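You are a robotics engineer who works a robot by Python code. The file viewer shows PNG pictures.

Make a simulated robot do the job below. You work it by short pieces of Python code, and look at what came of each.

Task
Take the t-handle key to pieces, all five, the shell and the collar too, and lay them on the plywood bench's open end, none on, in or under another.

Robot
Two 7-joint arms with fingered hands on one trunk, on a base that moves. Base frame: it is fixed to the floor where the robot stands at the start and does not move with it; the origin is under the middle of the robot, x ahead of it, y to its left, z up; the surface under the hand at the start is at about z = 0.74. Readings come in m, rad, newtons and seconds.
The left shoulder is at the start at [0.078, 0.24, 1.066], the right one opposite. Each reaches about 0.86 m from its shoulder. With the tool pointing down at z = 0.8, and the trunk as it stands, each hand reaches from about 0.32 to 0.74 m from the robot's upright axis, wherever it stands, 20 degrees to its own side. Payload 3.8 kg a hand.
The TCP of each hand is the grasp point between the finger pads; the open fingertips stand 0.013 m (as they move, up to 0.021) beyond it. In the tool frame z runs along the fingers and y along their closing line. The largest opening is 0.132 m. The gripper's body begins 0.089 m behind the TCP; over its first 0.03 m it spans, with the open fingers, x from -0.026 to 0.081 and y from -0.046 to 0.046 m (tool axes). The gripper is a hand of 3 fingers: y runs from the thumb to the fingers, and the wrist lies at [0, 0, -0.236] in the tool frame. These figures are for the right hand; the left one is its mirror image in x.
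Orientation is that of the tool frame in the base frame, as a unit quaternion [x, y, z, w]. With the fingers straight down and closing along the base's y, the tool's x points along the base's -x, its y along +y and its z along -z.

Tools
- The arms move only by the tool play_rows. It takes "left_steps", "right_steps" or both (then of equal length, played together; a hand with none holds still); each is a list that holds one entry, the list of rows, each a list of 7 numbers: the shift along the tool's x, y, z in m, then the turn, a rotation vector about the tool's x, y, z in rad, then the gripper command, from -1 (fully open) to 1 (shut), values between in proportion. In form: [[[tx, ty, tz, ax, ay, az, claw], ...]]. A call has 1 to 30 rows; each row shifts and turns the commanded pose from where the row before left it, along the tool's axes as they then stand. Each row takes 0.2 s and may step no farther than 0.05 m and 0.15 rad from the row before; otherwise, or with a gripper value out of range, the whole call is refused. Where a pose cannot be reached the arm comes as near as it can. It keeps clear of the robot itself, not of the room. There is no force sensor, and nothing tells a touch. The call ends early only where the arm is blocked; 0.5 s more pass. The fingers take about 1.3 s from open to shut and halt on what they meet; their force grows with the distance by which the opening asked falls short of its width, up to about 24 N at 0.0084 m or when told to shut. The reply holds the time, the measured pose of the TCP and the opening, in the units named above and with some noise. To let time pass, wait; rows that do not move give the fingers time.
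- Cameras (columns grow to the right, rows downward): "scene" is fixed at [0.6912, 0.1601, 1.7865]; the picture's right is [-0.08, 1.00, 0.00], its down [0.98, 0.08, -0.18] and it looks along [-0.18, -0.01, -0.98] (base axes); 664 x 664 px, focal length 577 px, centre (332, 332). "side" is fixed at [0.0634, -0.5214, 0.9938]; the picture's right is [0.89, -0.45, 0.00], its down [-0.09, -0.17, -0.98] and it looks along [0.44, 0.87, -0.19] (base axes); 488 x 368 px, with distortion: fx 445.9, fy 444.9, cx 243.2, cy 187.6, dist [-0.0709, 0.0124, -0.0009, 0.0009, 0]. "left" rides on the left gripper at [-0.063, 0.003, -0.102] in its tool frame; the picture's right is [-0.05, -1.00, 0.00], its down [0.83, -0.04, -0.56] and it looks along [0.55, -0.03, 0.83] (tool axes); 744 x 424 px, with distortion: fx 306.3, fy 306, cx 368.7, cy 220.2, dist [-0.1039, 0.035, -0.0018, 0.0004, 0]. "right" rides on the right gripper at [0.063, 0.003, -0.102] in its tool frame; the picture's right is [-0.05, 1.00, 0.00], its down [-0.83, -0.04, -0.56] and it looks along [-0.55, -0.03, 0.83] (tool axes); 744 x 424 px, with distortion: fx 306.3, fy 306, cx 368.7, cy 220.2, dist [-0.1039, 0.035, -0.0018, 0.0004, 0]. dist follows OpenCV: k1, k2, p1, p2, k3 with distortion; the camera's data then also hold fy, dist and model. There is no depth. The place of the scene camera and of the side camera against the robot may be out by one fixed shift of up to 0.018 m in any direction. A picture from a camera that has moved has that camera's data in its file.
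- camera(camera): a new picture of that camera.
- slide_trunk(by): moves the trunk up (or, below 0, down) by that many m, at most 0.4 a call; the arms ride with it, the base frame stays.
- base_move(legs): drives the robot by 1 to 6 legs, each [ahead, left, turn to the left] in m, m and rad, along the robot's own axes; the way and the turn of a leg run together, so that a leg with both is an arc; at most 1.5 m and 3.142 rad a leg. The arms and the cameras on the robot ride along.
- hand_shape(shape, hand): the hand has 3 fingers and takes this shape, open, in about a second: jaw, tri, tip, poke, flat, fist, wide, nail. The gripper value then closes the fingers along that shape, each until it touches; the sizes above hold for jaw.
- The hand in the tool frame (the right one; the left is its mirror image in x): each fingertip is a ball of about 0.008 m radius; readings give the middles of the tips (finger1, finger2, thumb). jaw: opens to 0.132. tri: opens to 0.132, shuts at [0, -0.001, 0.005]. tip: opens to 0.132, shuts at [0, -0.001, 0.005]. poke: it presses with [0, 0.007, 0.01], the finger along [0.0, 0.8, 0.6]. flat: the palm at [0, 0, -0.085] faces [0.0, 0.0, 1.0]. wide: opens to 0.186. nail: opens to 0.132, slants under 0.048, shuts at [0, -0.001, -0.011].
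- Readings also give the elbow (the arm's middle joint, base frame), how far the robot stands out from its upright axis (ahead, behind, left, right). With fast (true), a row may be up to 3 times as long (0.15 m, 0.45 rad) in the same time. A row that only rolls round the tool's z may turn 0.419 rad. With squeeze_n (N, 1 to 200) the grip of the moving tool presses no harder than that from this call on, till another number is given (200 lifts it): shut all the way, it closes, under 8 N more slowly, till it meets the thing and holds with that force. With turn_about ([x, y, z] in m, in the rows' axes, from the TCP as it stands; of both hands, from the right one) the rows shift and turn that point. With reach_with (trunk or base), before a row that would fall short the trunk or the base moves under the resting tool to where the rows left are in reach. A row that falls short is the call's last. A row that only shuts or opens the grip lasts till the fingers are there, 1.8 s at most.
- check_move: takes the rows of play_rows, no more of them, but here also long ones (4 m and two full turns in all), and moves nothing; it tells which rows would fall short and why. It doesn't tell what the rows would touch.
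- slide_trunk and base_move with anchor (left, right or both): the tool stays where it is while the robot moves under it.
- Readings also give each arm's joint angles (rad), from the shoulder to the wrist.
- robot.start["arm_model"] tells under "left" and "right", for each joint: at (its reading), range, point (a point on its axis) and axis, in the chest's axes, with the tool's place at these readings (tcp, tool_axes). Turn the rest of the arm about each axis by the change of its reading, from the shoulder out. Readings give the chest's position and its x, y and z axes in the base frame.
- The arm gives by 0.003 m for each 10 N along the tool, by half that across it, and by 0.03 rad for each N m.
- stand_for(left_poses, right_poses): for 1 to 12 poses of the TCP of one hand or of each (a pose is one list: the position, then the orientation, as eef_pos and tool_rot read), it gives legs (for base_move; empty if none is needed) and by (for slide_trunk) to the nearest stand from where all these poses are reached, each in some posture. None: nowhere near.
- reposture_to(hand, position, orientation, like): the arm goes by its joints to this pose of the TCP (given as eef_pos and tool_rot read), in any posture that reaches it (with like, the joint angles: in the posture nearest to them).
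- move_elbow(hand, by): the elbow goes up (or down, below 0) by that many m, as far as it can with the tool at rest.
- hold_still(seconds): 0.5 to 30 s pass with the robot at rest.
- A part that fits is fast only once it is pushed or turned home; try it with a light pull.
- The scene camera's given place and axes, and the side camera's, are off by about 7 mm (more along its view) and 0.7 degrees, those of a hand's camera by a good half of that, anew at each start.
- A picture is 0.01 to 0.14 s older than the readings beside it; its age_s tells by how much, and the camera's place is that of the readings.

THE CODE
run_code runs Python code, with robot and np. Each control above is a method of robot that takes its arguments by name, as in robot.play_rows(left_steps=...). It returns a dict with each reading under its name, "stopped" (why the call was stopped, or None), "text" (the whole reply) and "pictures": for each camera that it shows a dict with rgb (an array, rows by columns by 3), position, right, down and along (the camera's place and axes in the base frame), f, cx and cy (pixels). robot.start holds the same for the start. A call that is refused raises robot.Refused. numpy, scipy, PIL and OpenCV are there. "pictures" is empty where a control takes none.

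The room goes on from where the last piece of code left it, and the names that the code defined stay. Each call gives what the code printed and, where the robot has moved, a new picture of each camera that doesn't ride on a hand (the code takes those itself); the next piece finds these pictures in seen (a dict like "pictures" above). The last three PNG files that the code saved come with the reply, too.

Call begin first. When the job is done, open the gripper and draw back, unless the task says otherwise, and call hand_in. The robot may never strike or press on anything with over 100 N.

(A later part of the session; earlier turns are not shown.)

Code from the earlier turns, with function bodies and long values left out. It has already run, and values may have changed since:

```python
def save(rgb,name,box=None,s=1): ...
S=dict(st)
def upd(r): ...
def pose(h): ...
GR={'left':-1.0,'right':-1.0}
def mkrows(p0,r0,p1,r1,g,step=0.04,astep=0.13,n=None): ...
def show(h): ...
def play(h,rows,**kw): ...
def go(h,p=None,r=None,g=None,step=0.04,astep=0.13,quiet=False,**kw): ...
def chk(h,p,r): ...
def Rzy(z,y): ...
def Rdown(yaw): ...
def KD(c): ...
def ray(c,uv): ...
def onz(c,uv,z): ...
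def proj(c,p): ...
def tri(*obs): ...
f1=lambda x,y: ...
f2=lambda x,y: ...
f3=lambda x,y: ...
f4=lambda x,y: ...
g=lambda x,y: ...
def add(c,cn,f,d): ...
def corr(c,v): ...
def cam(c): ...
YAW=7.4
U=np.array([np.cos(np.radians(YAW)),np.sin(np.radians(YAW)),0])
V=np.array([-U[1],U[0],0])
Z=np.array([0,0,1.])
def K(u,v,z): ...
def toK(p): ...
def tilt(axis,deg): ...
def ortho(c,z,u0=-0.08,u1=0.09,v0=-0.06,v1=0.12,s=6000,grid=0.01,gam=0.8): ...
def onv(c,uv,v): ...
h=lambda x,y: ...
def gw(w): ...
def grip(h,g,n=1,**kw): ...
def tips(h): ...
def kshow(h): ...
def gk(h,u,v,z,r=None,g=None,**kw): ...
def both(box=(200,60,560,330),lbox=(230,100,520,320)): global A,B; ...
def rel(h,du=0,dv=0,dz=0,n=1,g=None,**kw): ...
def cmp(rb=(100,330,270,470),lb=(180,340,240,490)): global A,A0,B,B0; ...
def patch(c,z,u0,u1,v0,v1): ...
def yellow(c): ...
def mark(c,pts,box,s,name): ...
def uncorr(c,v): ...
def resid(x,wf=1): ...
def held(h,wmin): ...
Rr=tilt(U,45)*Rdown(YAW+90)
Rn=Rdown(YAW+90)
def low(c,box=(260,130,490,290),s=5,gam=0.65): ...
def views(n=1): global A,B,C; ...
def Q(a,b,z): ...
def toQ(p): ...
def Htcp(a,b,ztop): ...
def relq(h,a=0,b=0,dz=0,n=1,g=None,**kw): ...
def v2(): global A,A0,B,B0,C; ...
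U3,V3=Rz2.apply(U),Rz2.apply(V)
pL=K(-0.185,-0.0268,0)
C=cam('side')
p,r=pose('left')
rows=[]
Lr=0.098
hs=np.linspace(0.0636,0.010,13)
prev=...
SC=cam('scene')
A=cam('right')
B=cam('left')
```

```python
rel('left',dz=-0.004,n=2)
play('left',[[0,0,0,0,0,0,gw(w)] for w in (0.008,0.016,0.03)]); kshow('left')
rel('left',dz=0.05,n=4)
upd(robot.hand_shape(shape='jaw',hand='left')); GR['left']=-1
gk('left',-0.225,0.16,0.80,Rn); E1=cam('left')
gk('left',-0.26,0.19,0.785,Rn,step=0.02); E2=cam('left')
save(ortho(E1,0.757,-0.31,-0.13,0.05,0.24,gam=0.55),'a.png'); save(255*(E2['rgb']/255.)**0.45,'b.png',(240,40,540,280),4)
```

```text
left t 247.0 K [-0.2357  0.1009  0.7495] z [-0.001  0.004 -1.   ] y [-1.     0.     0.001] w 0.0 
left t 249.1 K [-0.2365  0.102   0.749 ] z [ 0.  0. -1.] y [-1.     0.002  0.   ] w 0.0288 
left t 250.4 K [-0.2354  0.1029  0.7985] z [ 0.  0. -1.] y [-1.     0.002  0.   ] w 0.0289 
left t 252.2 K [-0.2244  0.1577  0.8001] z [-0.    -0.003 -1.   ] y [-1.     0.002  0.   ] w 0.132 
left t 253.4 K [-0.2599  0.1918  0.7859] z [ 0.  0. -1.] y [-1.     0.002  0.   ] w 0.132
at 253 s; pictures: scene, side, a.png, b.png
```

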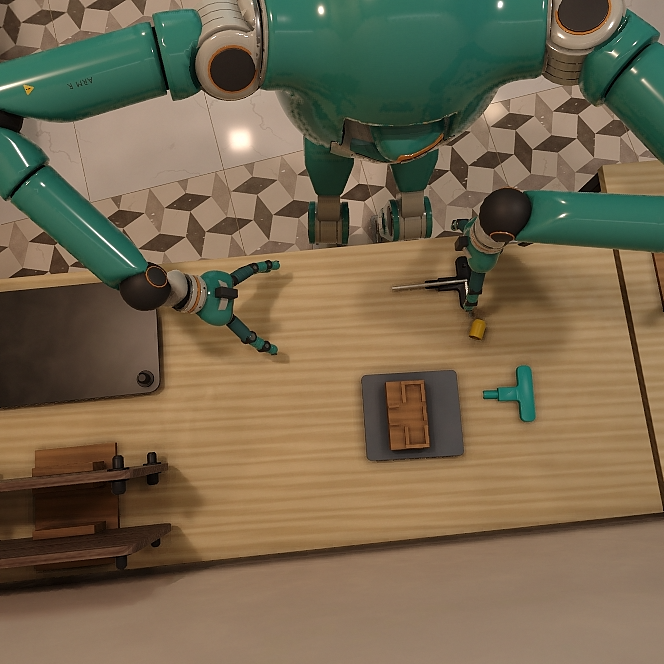

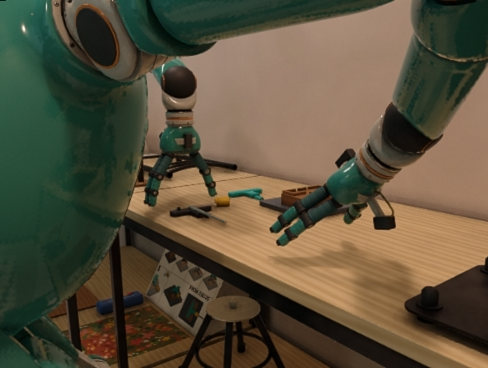

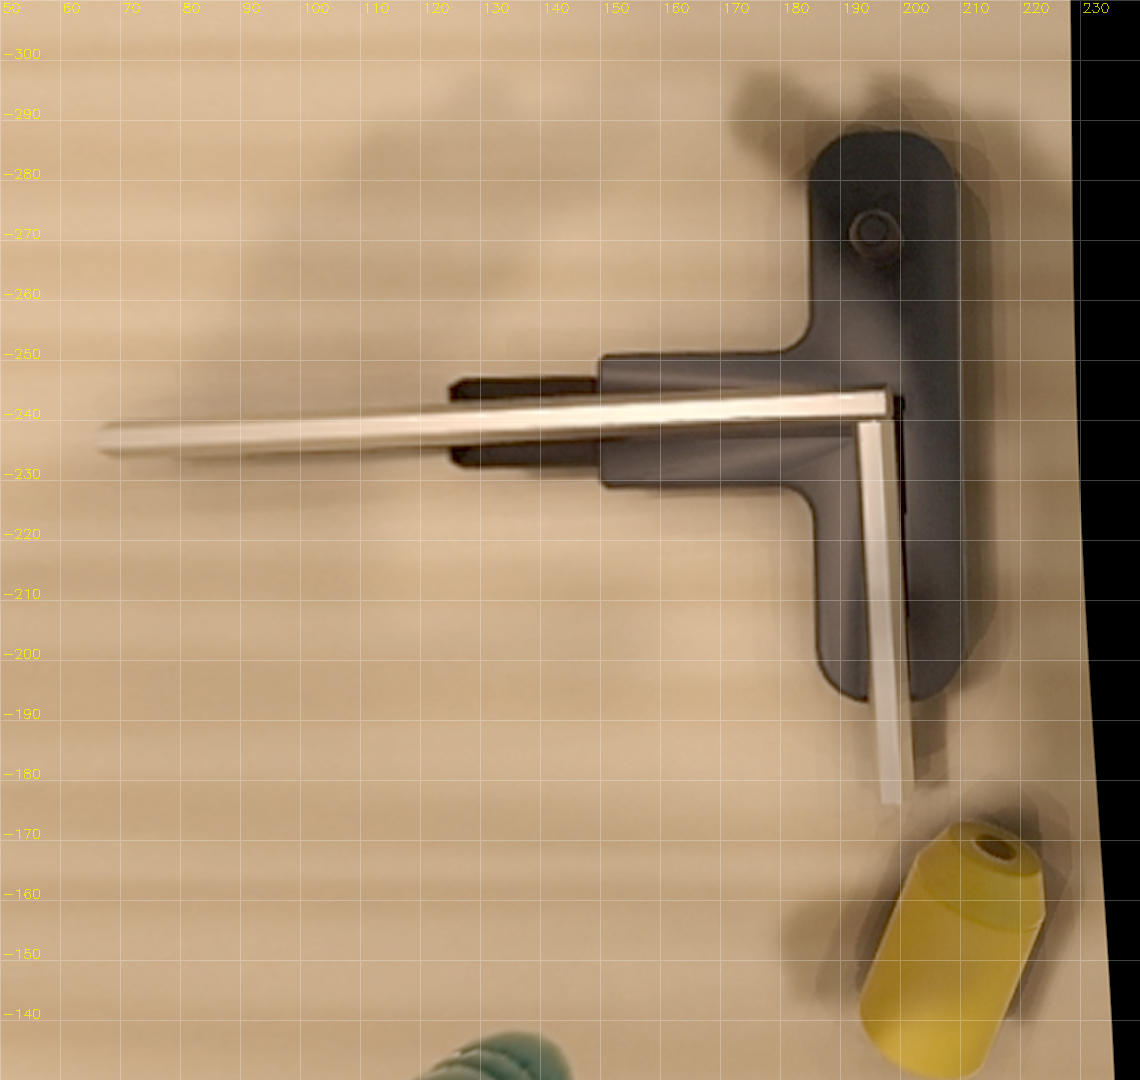

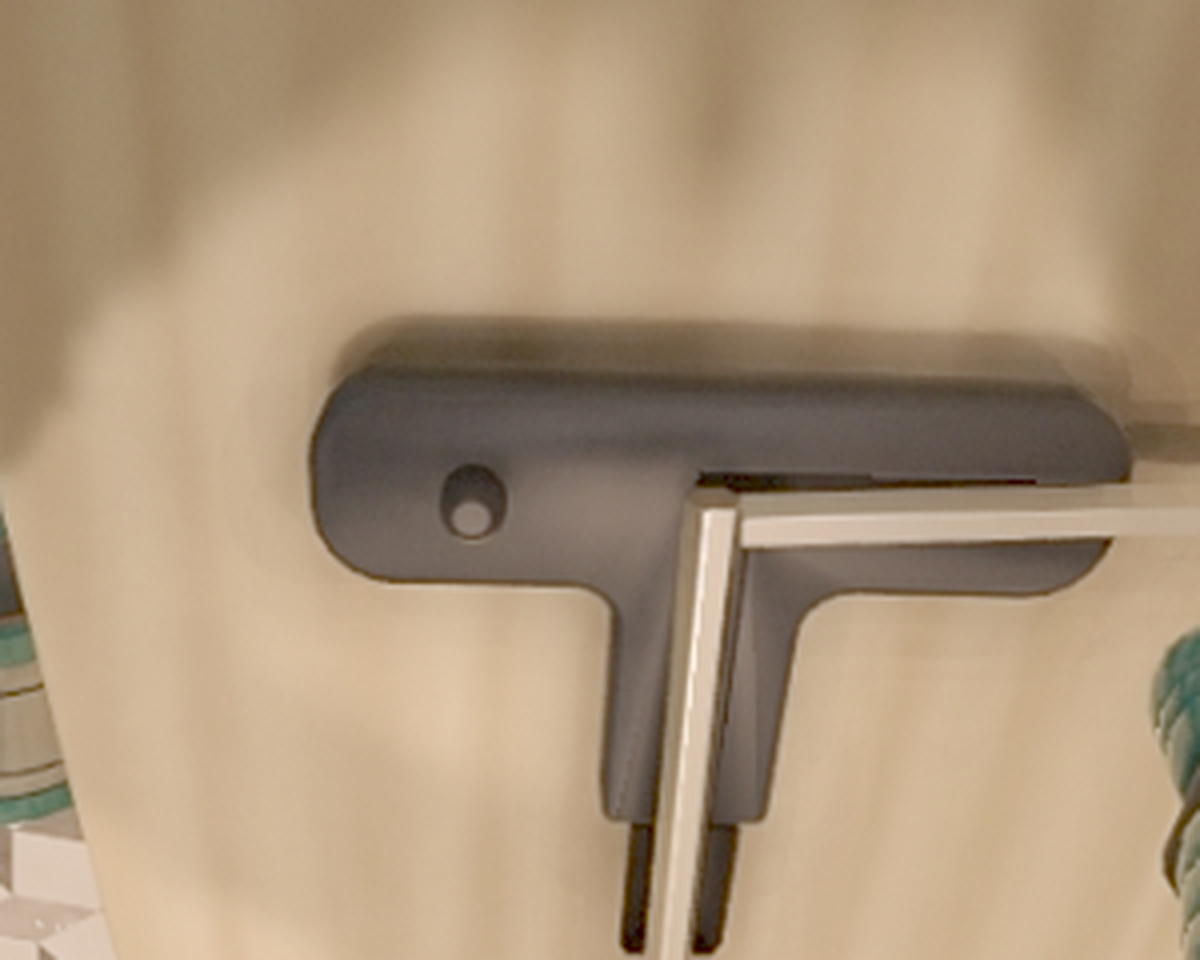

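```python
Rq=tilt(U,-3)*Rdown(YAW+90+2.8)
gk('left',-0.2343,0.103,0.80,Rq,step=0.02)
upd(robot.hand_shape(shape='nail',hand='left')); GR['left']=-1
grip('left',gw(0.018))
go('right',K(-0.236,0.02,0.775),Rr,step=0.02)
gk('left',-0.2343,0.103,0.76,Rq,step=0.012)
gk('left',-0.2343,0.103,0.742,Rq,step=0.006); print(tips('left'))
A=cam('right'); save(low(A,(300,180,450,280),8,0.65),'a.png')
B=cam('left'); save(255*(B['rgb']/255.)**0.7,'b.png',(240,60,500,340),3)
```

```text
left t 254.8 K [-0.2342  0.1035  0.7992] z [-0.003 -0.049 -0.999] y [-0.999 -0.054  0.006] w 0.132 
left w 0.0182 tips [[-0.0119, 0.0165, -0.011], [0.0119, 0.0162, -0.011], [0.0001, -0.0177, -0.0131]]
right t 261.0 p [0.4223 0.2105 0.7753] x [ 0.093 -0.7   -0.708] y [-0.991 -0.131 -0.001] z [-0.092  0.702 -0.706] w 0.131 stop None
left t 262.2 K [-0.235   0.1028  0.7601] z [ 0.005 -0.05  -0.999] y [-0.999 -0.052 -0.003] w 0.018 
left t 263.2 K [-0.2339  0.1028  0.7434] z [ 0.001 -0.051 -0.999] y [-0.999 -0.042  0.002] w 0.018 
[[-0.2509  0.1145  0.7538]
 [-0.2502  0.0908  0.755 ]
 [-0.2152  0.1043  0.7545]]
at 263 s; pictures: scene, side, a.png, b.png
```

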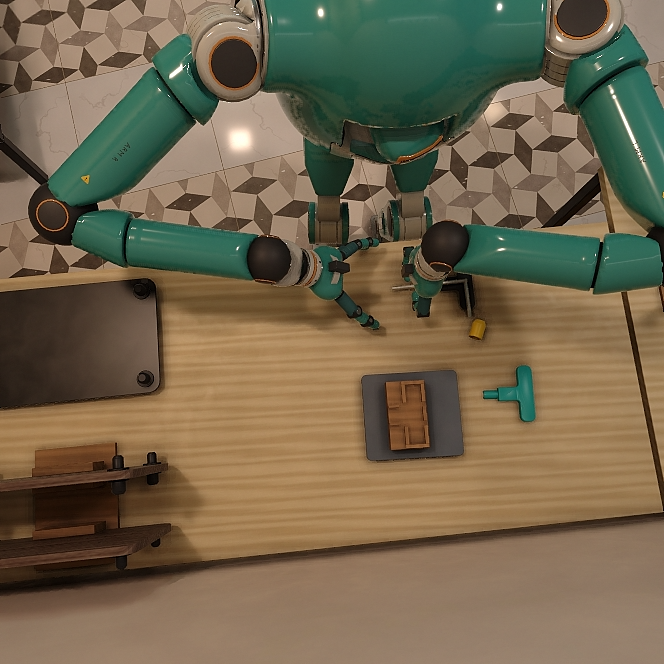

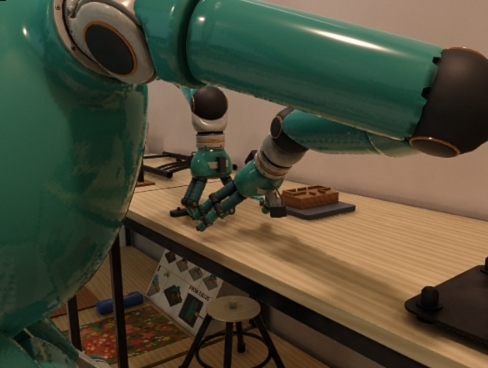

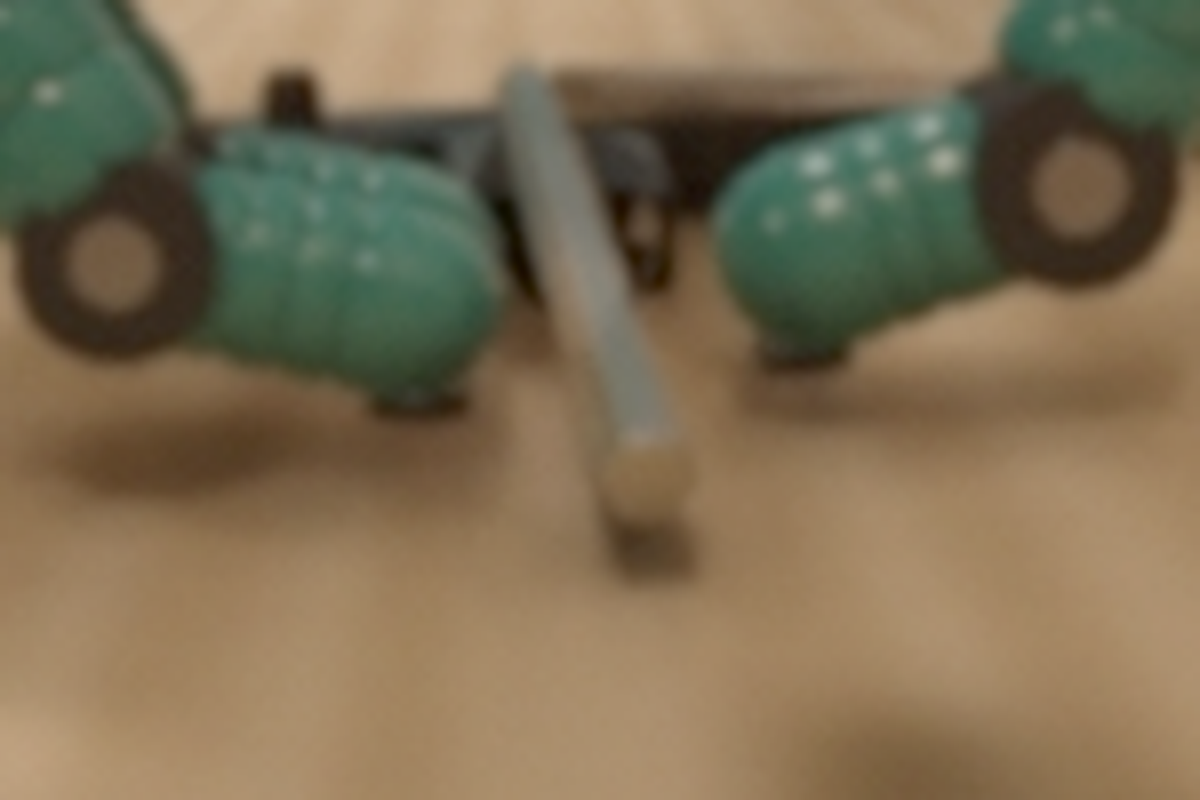

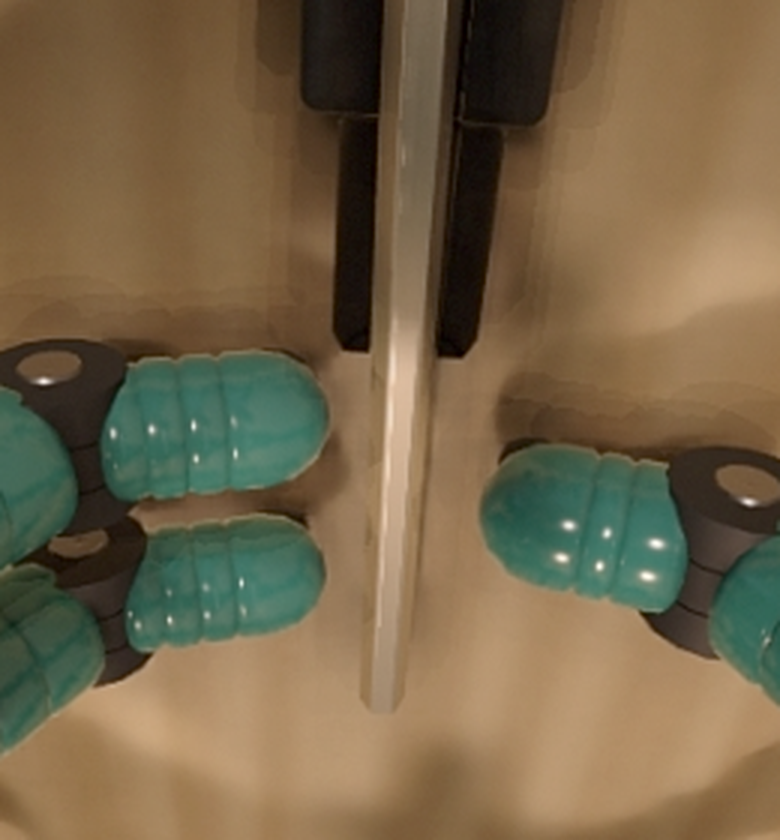

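```python
rel('left',dz=-0.0042,dv=-0.001,du=-0.0004,n=3)
A0=cam('right')
go('right',K(-0.21,-0.17,0.785),Rr,step=0.03)
grip('left',1.0,squeeze_n=9); print(tips('left'))
def seg(h,moves,g=None):
    p,r=pose(h); rows=[]
    for du,dv,dz,n in moves:
        rows+=[[*map(float,r.inv().apply(du*U+dv*V+dz*Z)/n),0,0,0,float(GR[h] if g is None else g)]]*n
    play(h,rows); kshow(h); print(S[h+'_fingertips'])
seg('left',[(0,0,0.012,3),(0.004,0,0.020,3),(0.022,0,0,3)])
SC=cam('scene'); A=cam('right')
save(255*(SC['rgb']/255.)**0.65,'a.png',(385,235,515,355),7)
save(np.vstack([low(A0,(300,180,450,280),6,0.65),low(A,(300,140,450,240),6,0.65)]),'b.png')
```

```text
left t 264.3 K [-0.235   0.1023  0.7386] z [-0.002 -0.051 -0.999] y [-0.999 -0.042  0.004] w 0.018 
right t 266.1 p [0.4739 0.0233 0.784 ] x [ 0.098 -0.697 -0.71 ] y [-0.991 -0.136 -0.003] z [-0.094  0.704 -0.704] w 0.131 stop None
left w 0.0027 tips [[-0.0118, 0.0079, -0.0113], [0.0122, 0.0078, -0.0106], [-0.0001, -0.011, -0.0126]]
[[-0.2432  0.1144  0.7495]
 [-0.242   0.0904  0.75  ]
 [-0.2238  0.1036  0.7514]]
left t 269.8 K [-0.2081  0.1018  0.7721] z [-0.002 -0.051 -0.999] y [-0.999 -0.044  0.004] w 0.0 
[[-0.0118, 0.0036, -0.0111], [0.0116, 0.003, -0.0128], [0.0, -0.0072, -0.0123]]
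at 270 s; pictures: scene, side, a.png, b.png
```

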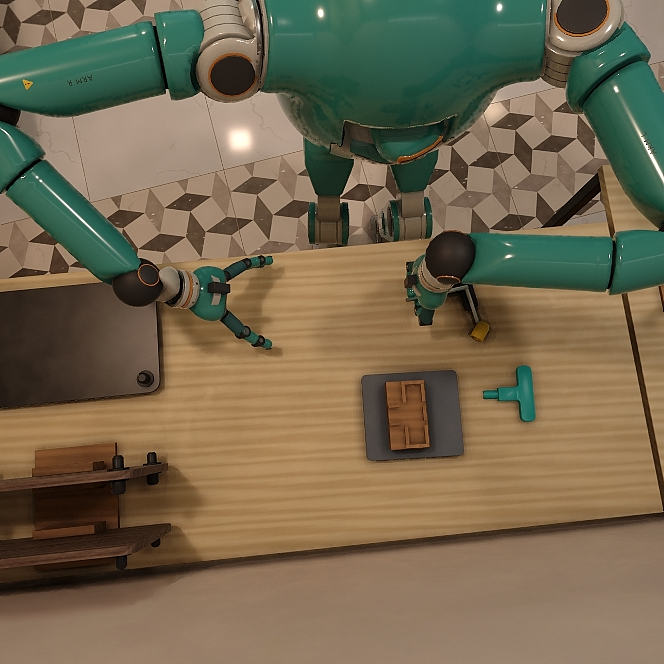

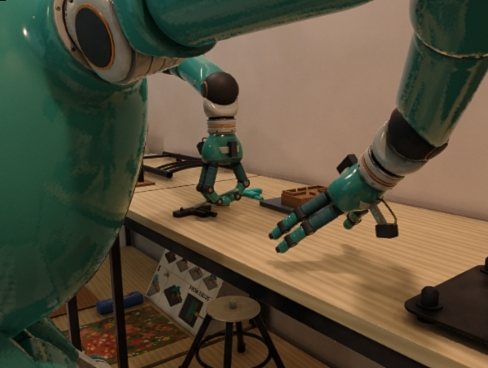

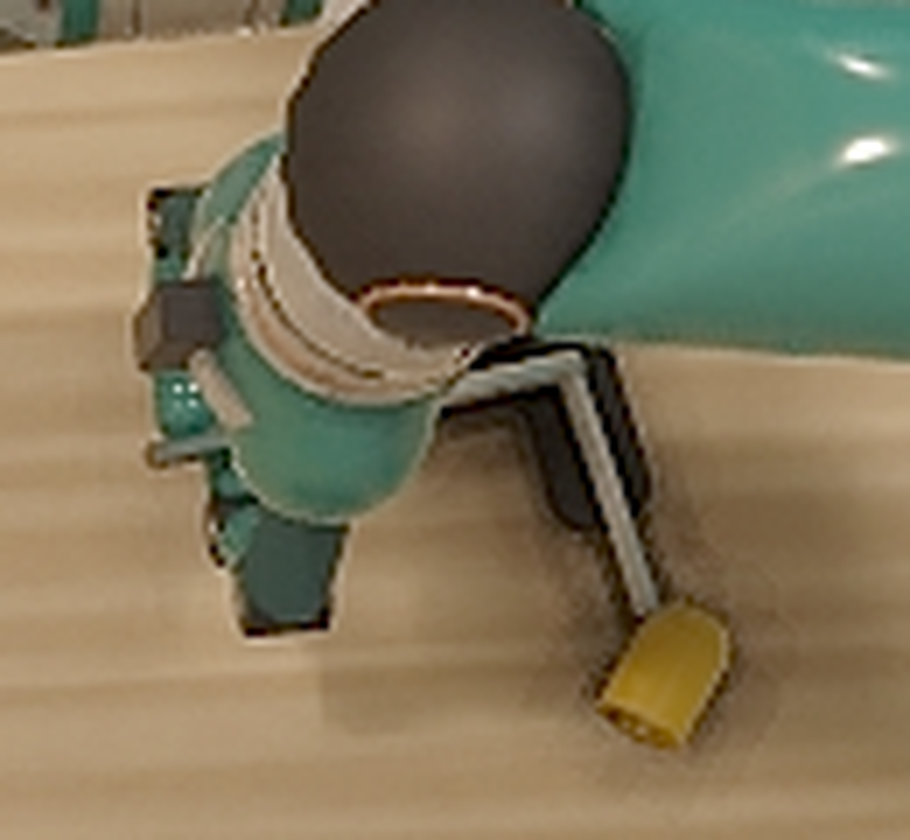

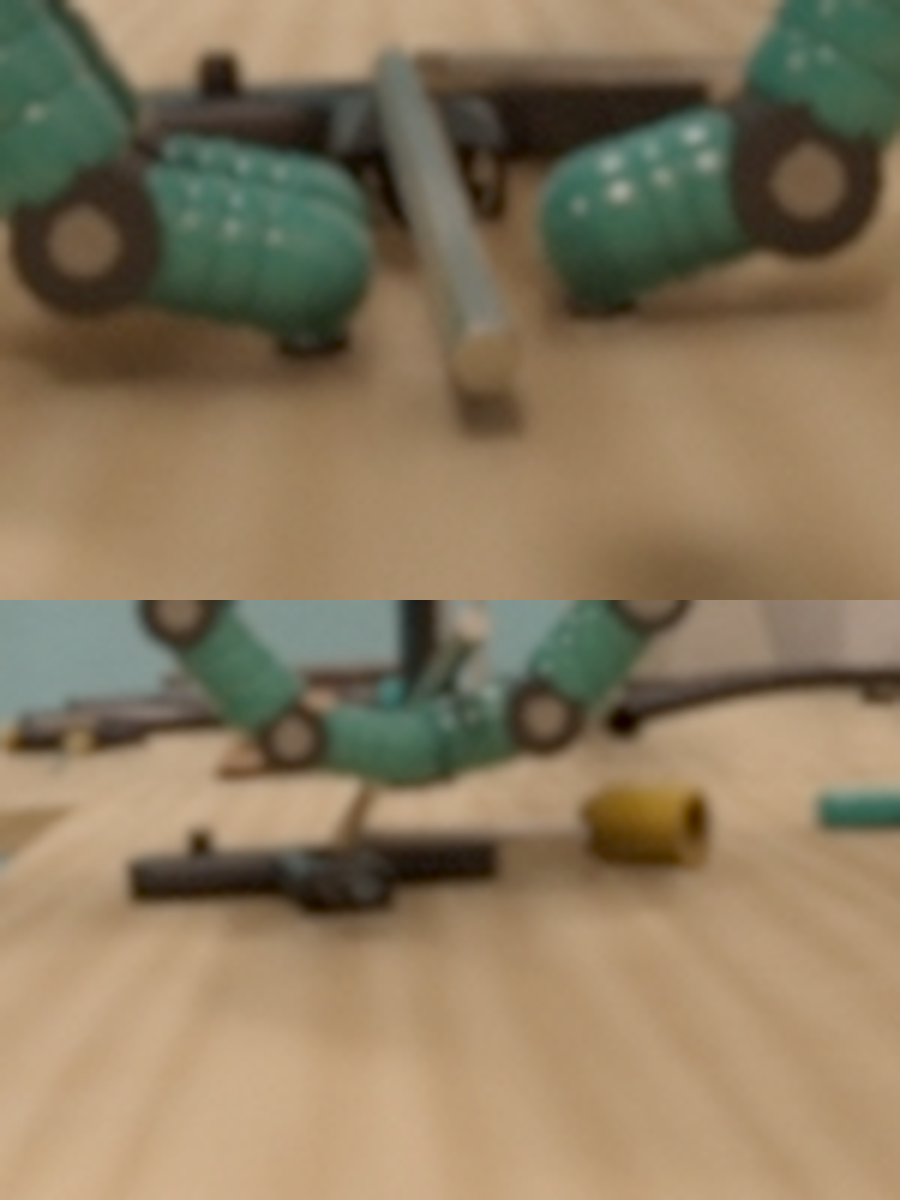

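```python
B=cam('left'); save(255*(B['rgb']/255.)**0.65,'b.png',(200,0,560,340),3); save(ortho(B,0.757,-0.30,-0.13,0.05,0.19,gam=0.55),'a.png')
```

```text
at 270 s; pictures: b.png, a.png
```

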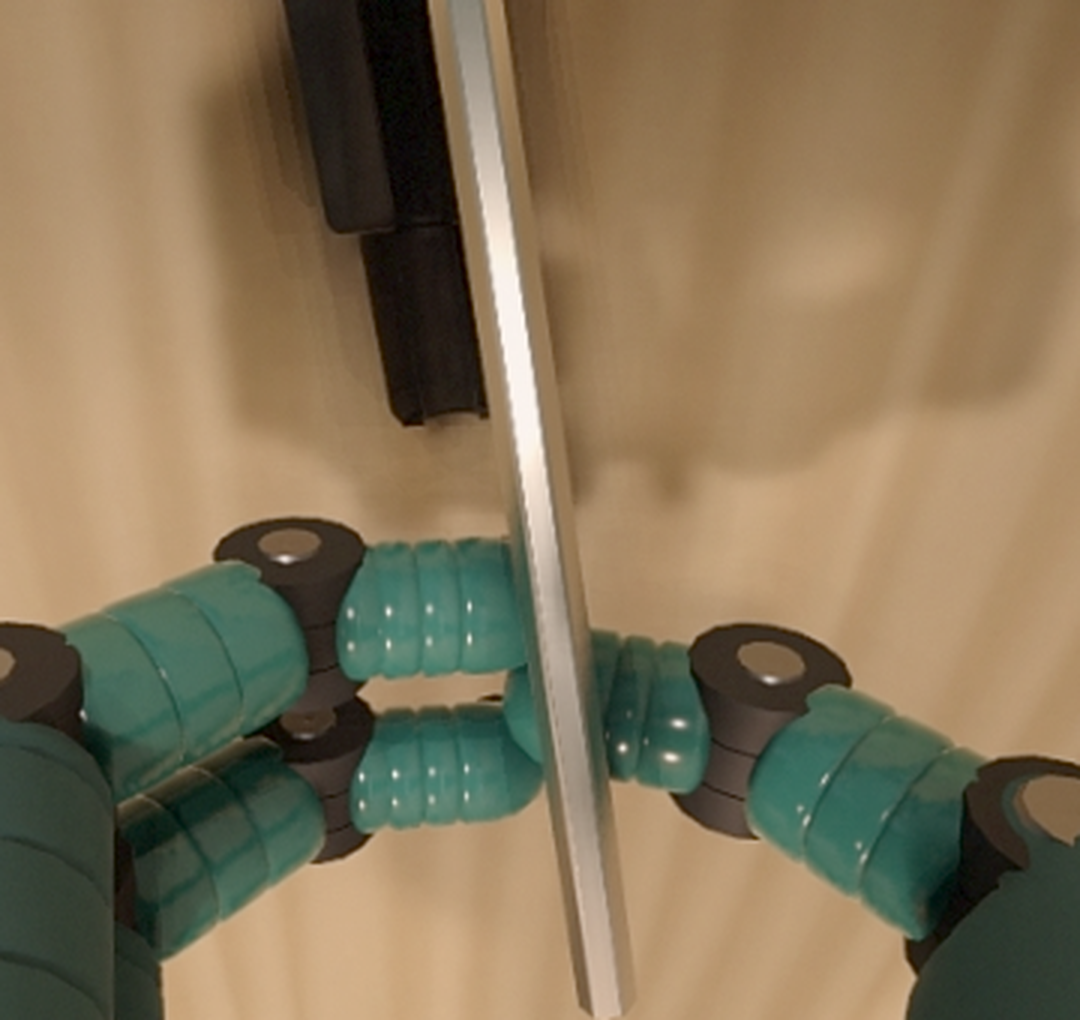

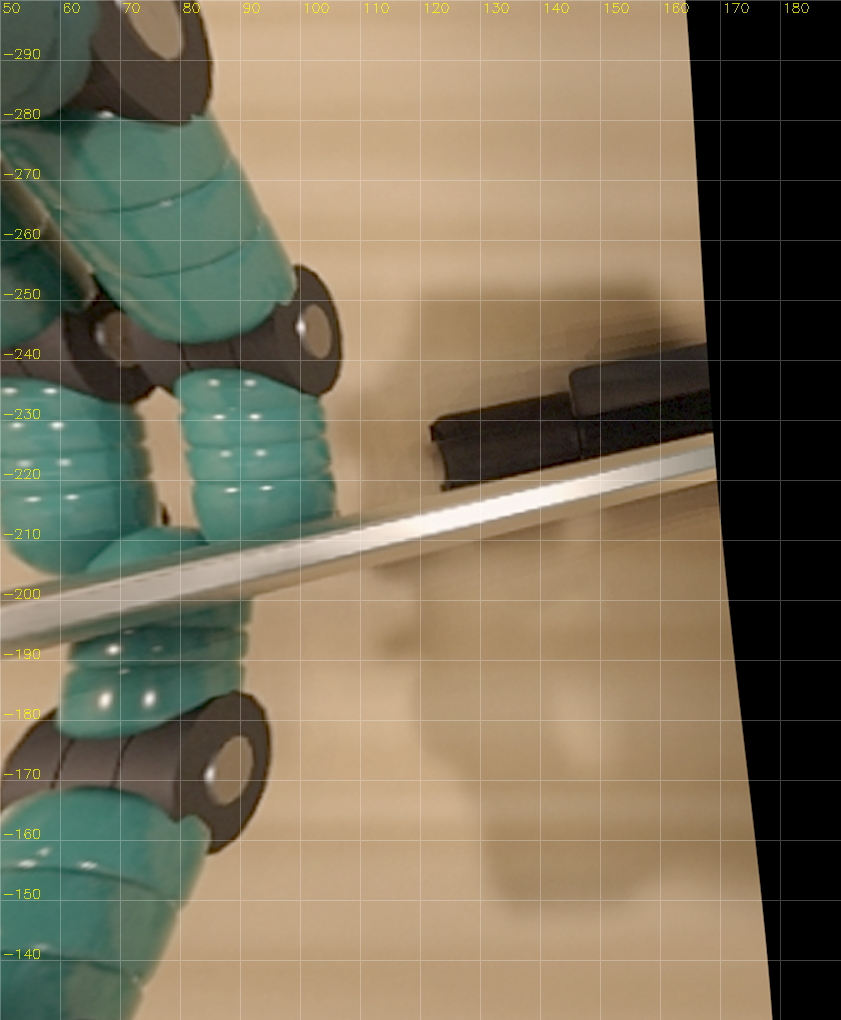

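```python
seg('left',[(0.002,-0.008,-0.020,5),(0.001,-0.002,-0.011,4)])
play('left',[[0,0,0,0,0,0,gw(w)] for w in (0.004,0.009,0.016,0.034)]); kshow('left')
B0=cam('left')
rel('left',dz=0.05,n=4)
upd(robot.hand_shape(shape='jaw',hand='left')); GR['left']=-1
gk('left',-0.215,0.165,0.80,Rn); E1=cam('left')
save(ortho(E1,0.757,-0.31,-0.12,0.05,0.24,gam=0.55),'a.png'); save(255*(B0['rgb']/255.)**0.65,'b.png',(200,0,560,340),2)
```

```text
left t 271.9 K [-0.2066  0.0924  0.7389] z [-0.002 -0.051 -0.999] y [-0.999 -0.044  0.004] w 0.0 
[[-0.0122, 0.0021, -0.0116], [0.0123, 0.0015, -0.0122], [-0.0001, -0.0062, -0.0137]]
left t 274.8 K [-0.2066  0.0924  0.7391] z [ 0.001 -0.051 -0.999] y [-0.999 -0.044  0.002] w 0.0322 
left t 275.9 K [-0.2056  0.0922  0.7901] z [ 0.001 -0.051 -0.999] y [-0.999 -0.044  0.002] w 0.0323 
left t 277.7 K [-0.2151  0.1665  0.7997] z [-0.003 -0.003 -1.   ] y [-1.    -0.005  0.003] w 0.1319
at 278 s; pictures: scene, side, a.png, b.png
```

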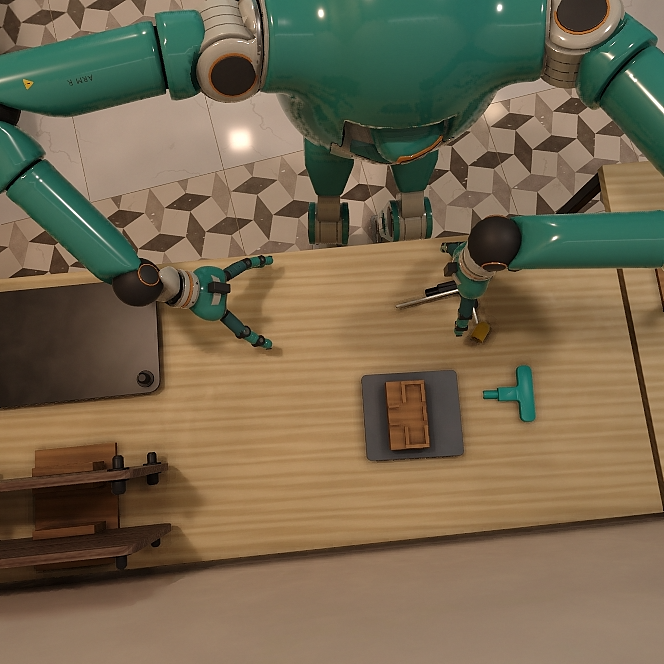

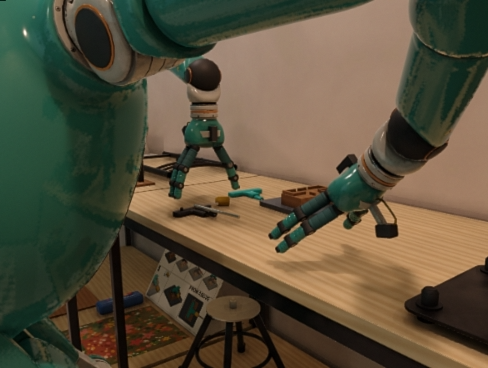

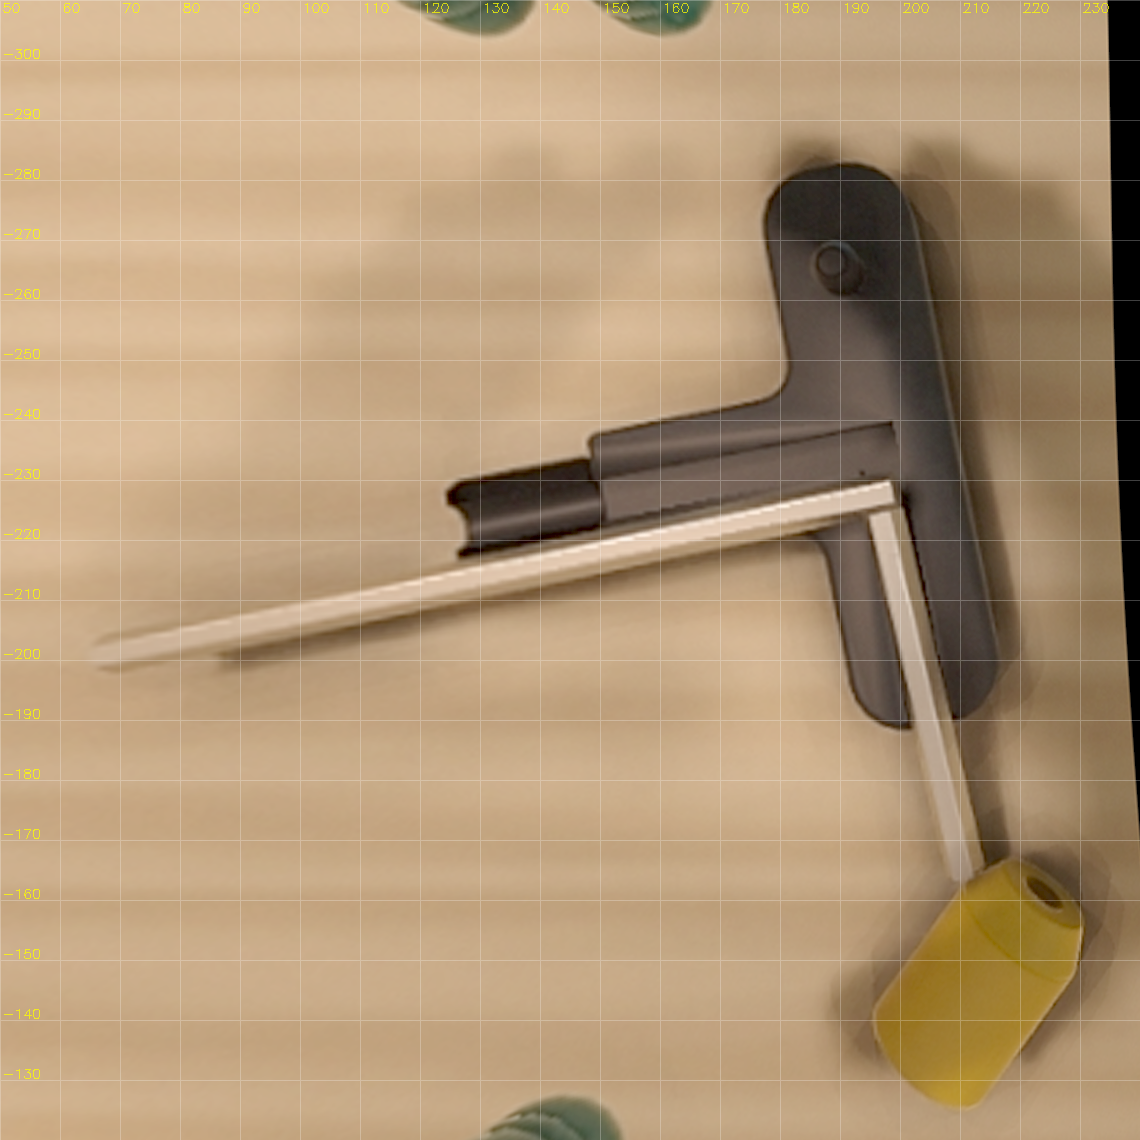

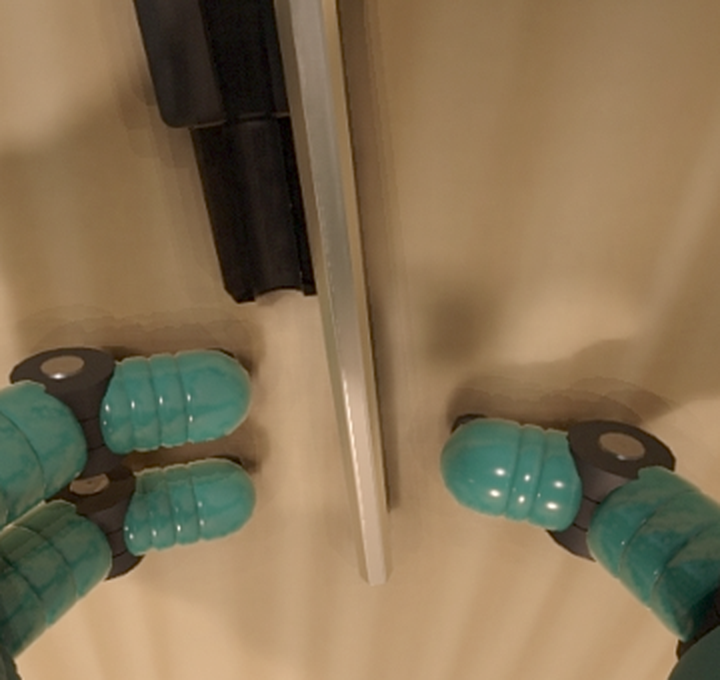

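```python
Rb=Rdown(YAW+10.5)
chk('left',K(-0.2605,0.19,0.755),Rb)
gk('left',-0.245,0.19,0.83,Rn,g=gw(0.05))
gk('left',-0.2605,0.19,0.80,Rb); print(S['left_elbow'],S['left_joint angles'])
B=cam('left'); save(ortho(B,0.755,-0.31,-0.17,0.11,0.25,s=7000,gam=0.55),'a.png'); save(255*(B['rgb']/255.)**0.65,'b.png',(200,0,560,340),2.5)
```

```text
every row is in reach
left fingertips at the last pose, as now bent (base frame): [[0.366, 0.447, 0.749], [0.343, 0.44, 0.749], [0.4, 0.302, 0.75]]
left t 278.6 K [-0.2447  0.1899  0.8307] z [ 0.005 -0.003 -1.   ] y [-1.     0.002 -0.005] w 0.0981 
left t 281.5 K [-0.2608  0.1892  0.7999] z [-0.006  0.004 -1.   ] y [-0.179  0.984  0.005] w 0.0513 
[0.3806, 0.6556, 1.1316] [2.046, 1.126, -1.656, 2.499, -1.677, 1.258, 0.424]
at 281 s; pictures: scene, side, a.png, b.png
```

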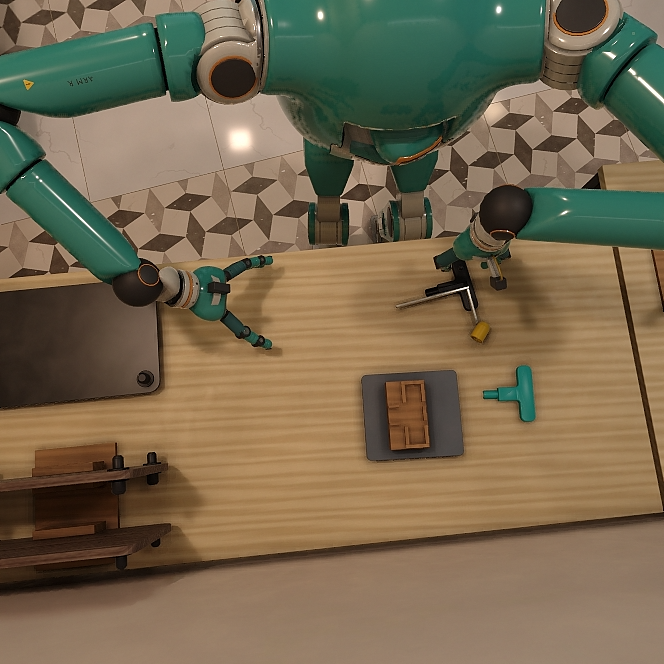

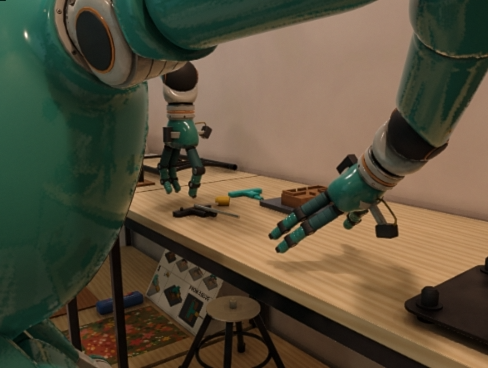

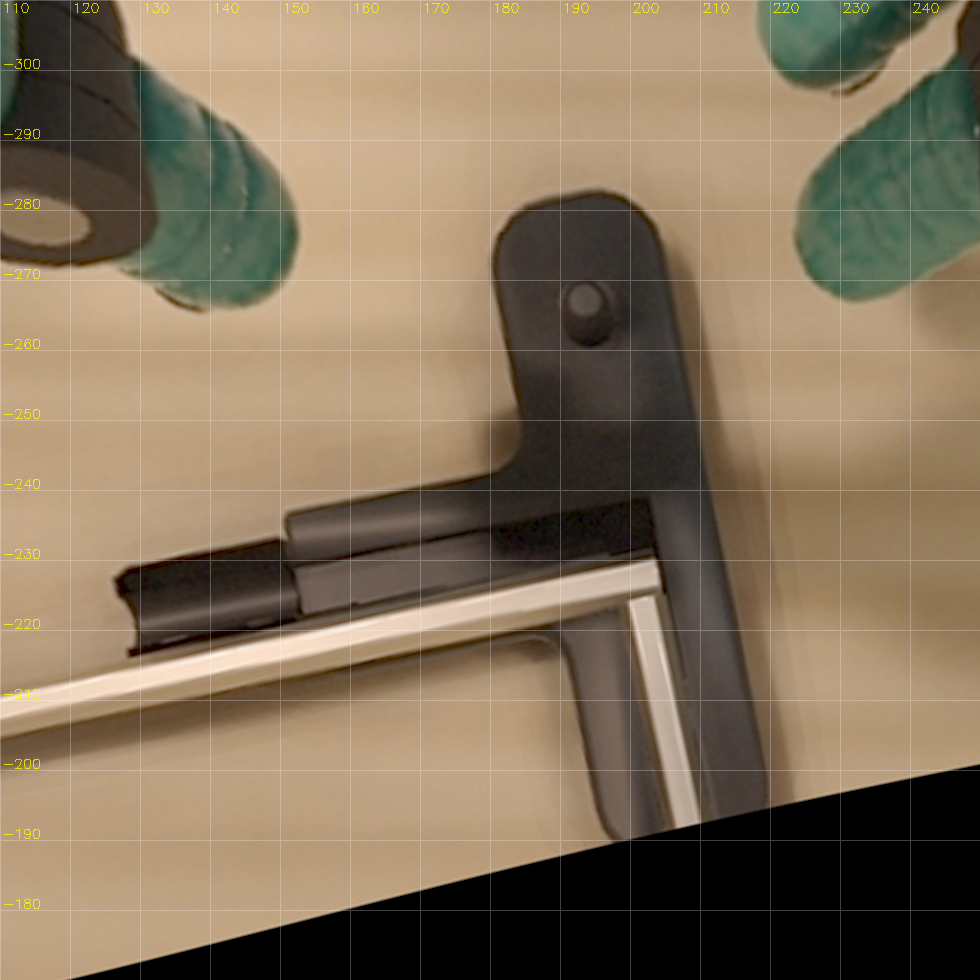

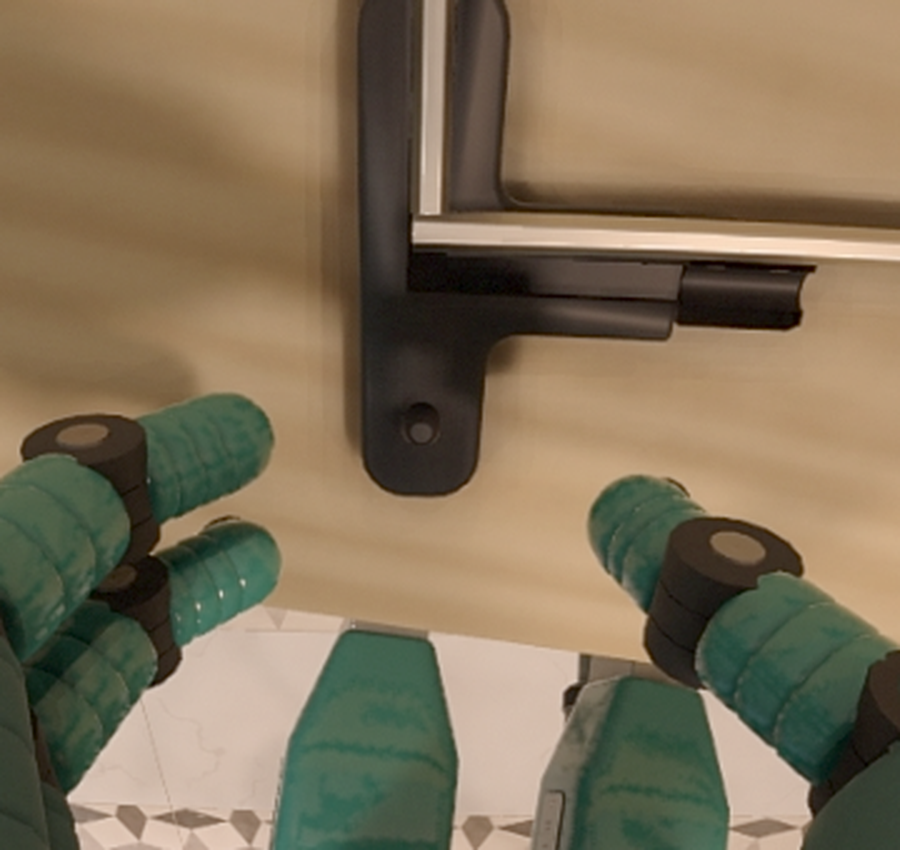

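```python
rel('left',dz=0.02,n=1); rel('right',dz=0.04,n=1)
upd(robot.base_move(legs=[[-0.07,0,0]])); print(S['robot x, y, heading'],S['stopped'])
gk('left',-0.258,0.191,0.80,Rb,g=gw(0.044))
gk('left',-0.258,0.191,0.772,Rb,step=0.01)
B0=cam('left')
gk('left',-0.258,0.191,0.757,Rb,step=0.006); print(tips('left'),S['left_joint angles'])
B=cam('left'); save(ortho(B0,0.755,-0.31,-0.17,0.11,0.25,s=6000,gam=0.55),'a.png'); save(255*(B['rgb']/255.)**0.65,'b.png',(220,20,540,300),3.2)
```

```text
left t 282.1 K [-0.2614  0.188   0.8197] z [-0.006  0.004 -1.   ] y [-0.181  0.983  0.005] w 0.0513 
right t 282.6 K [-0.2093 -0.1689  0.8236] z [-0.007  0.707 -0.707] y [-1.    -0.008  0.001] w 0.131 
[0.015, 0.1901, 0.139] None
left t 285.1 K [-0.2596  0.1907  0.7965] z [-0.002 -0.004 -1.   ] y [-0.183  0.983 -0.004] w 0.0413 
left t 286.1 K [-0.2582  0.1919  0.7737] z [-0.     0.004 -1.   ] y [-0.185  0.983  0.004] w 0.0423 
left t 287.2 K [-0.2571  0.1905  0.7578] z [-0.002 -0.002 -1.   ] y [-0.175  0.985 -0.002] w 0.0423 
[[-0.2513  0.2223  0.7519]
 [-0.2738  0.2175  0.7535]
 [-0.2515  0.1604  0.7539]] [1.99, 1.103, -1.71, 2.239, -1.7, 1.183, 0.183]
at 287 s; pictures: scene, side, a.png, b.png
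```

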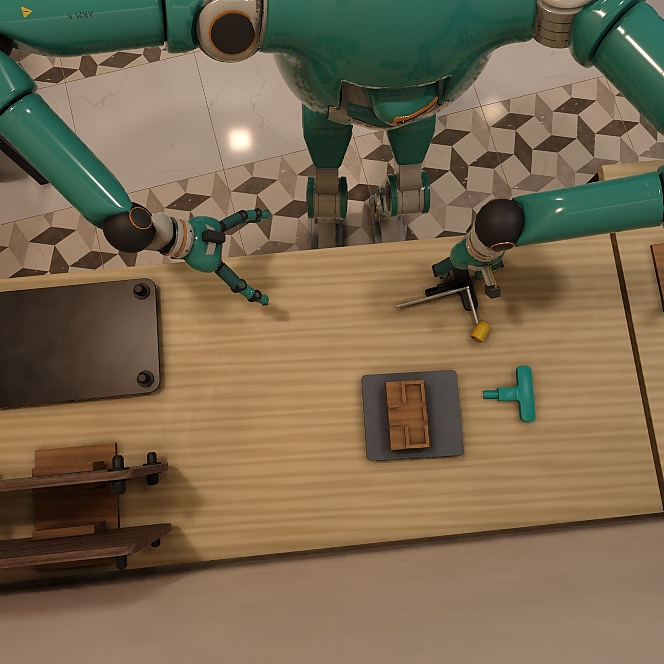

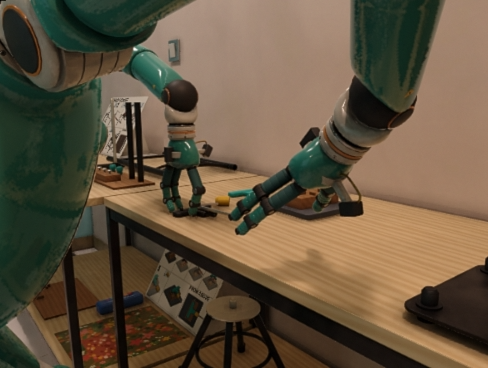

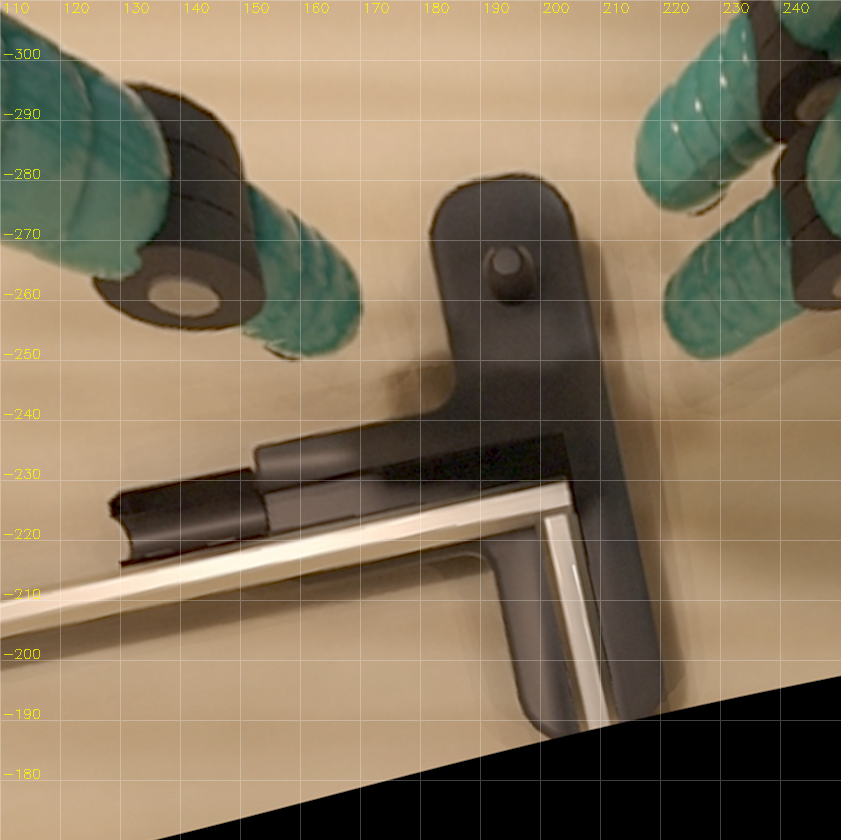

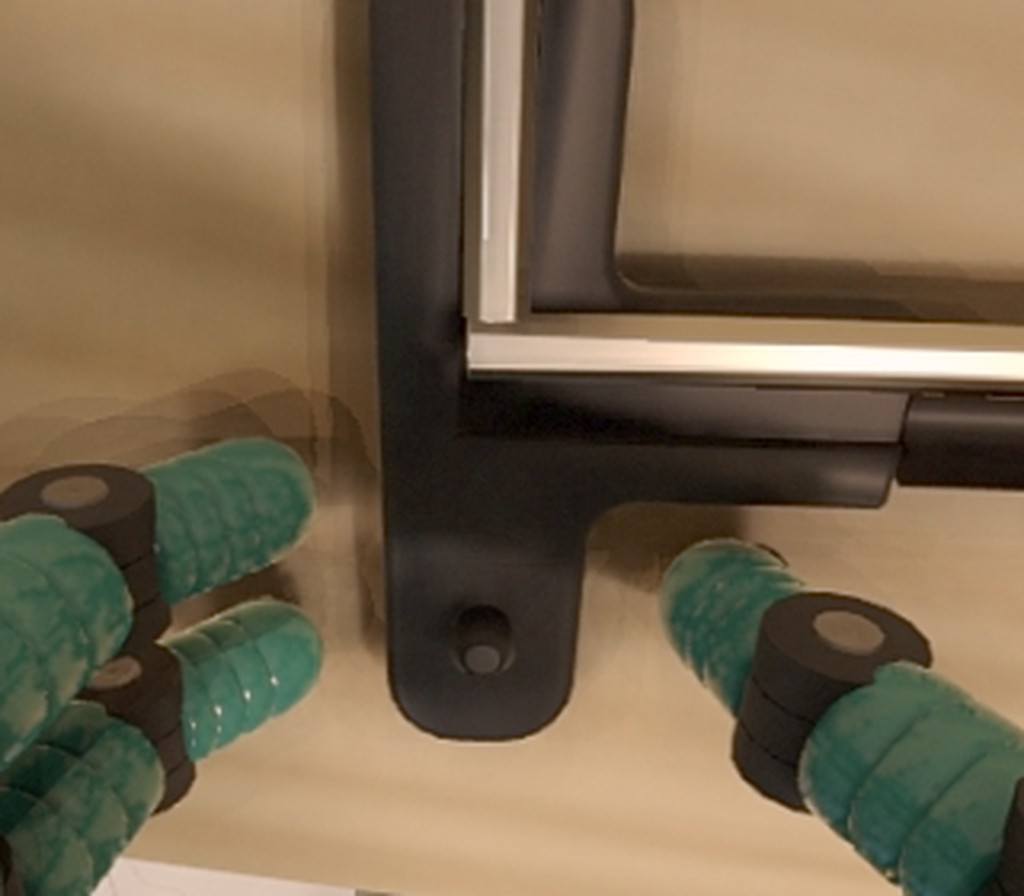

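```python
rel('left',dz=-0.0035,n=2); print(tips('left'))
grip('left',1.0,squeeze_n=10); print(tips('left'))
B0=cam('left')
seg('left',[(-0.004,-0.035,0.001,6)])
p,r=pose('left')
gk('left',-0.228,0.10,p[2],Rdown(YAW),step=0.008,astep=0.03); print(S['left_fingertips'])
B=cam('left'); save(np.hstack([255*(x['rgb'][0:300,250:560]/255.)**0.65 for x in (B0,B)]),'b.png',None,2.3)
```

```text
left t 288.3 K [-0.2579  0.1902  0.7538] z [-0.002 -0.002 -1.   ] y [-0.175  0.985 -0.002] w 0.0423 
[[-0.252   0.222   0.7479]
 [-0.2751  0.2175  0.7484]
 [-0.2522  0.1601  0.7499]]
left w 0.0199 tips [[-0.012, 0.0209, 0.0061], [0.0115, 0.0205, 0.0066], [-0.0002, -0.0205, 0.005]]
[[-0.2492  0.2133  0.7479]
 [-0.2722  0.2088  0.7475]
 [-0.2535  0.1705  0.7491]]
left t 291.0 K [-0.261   0.1559  0.7542] z [-0.002 -0.002 -1.   ] y [-0.177  0.984 -0.002] w 0.022 
[[-0.0125, 0.0209, 0.0055], [0.0115, 0.02, 0.0049], [0.0, -0.0179, 0.0035]]
left t 293.2 K [-0.2274  0.0999  0.7529] z [-0.    -0.002 -1.   ] y [-0.007  1.    -0.002] w 0.022 
[[-0.0125, 0.0209, 0.0055], [0.0115, 0.02, 0.0049], [0.0, -0.0179, 0.0035]]
at 293 s; pictures: scene, side, b.png
```

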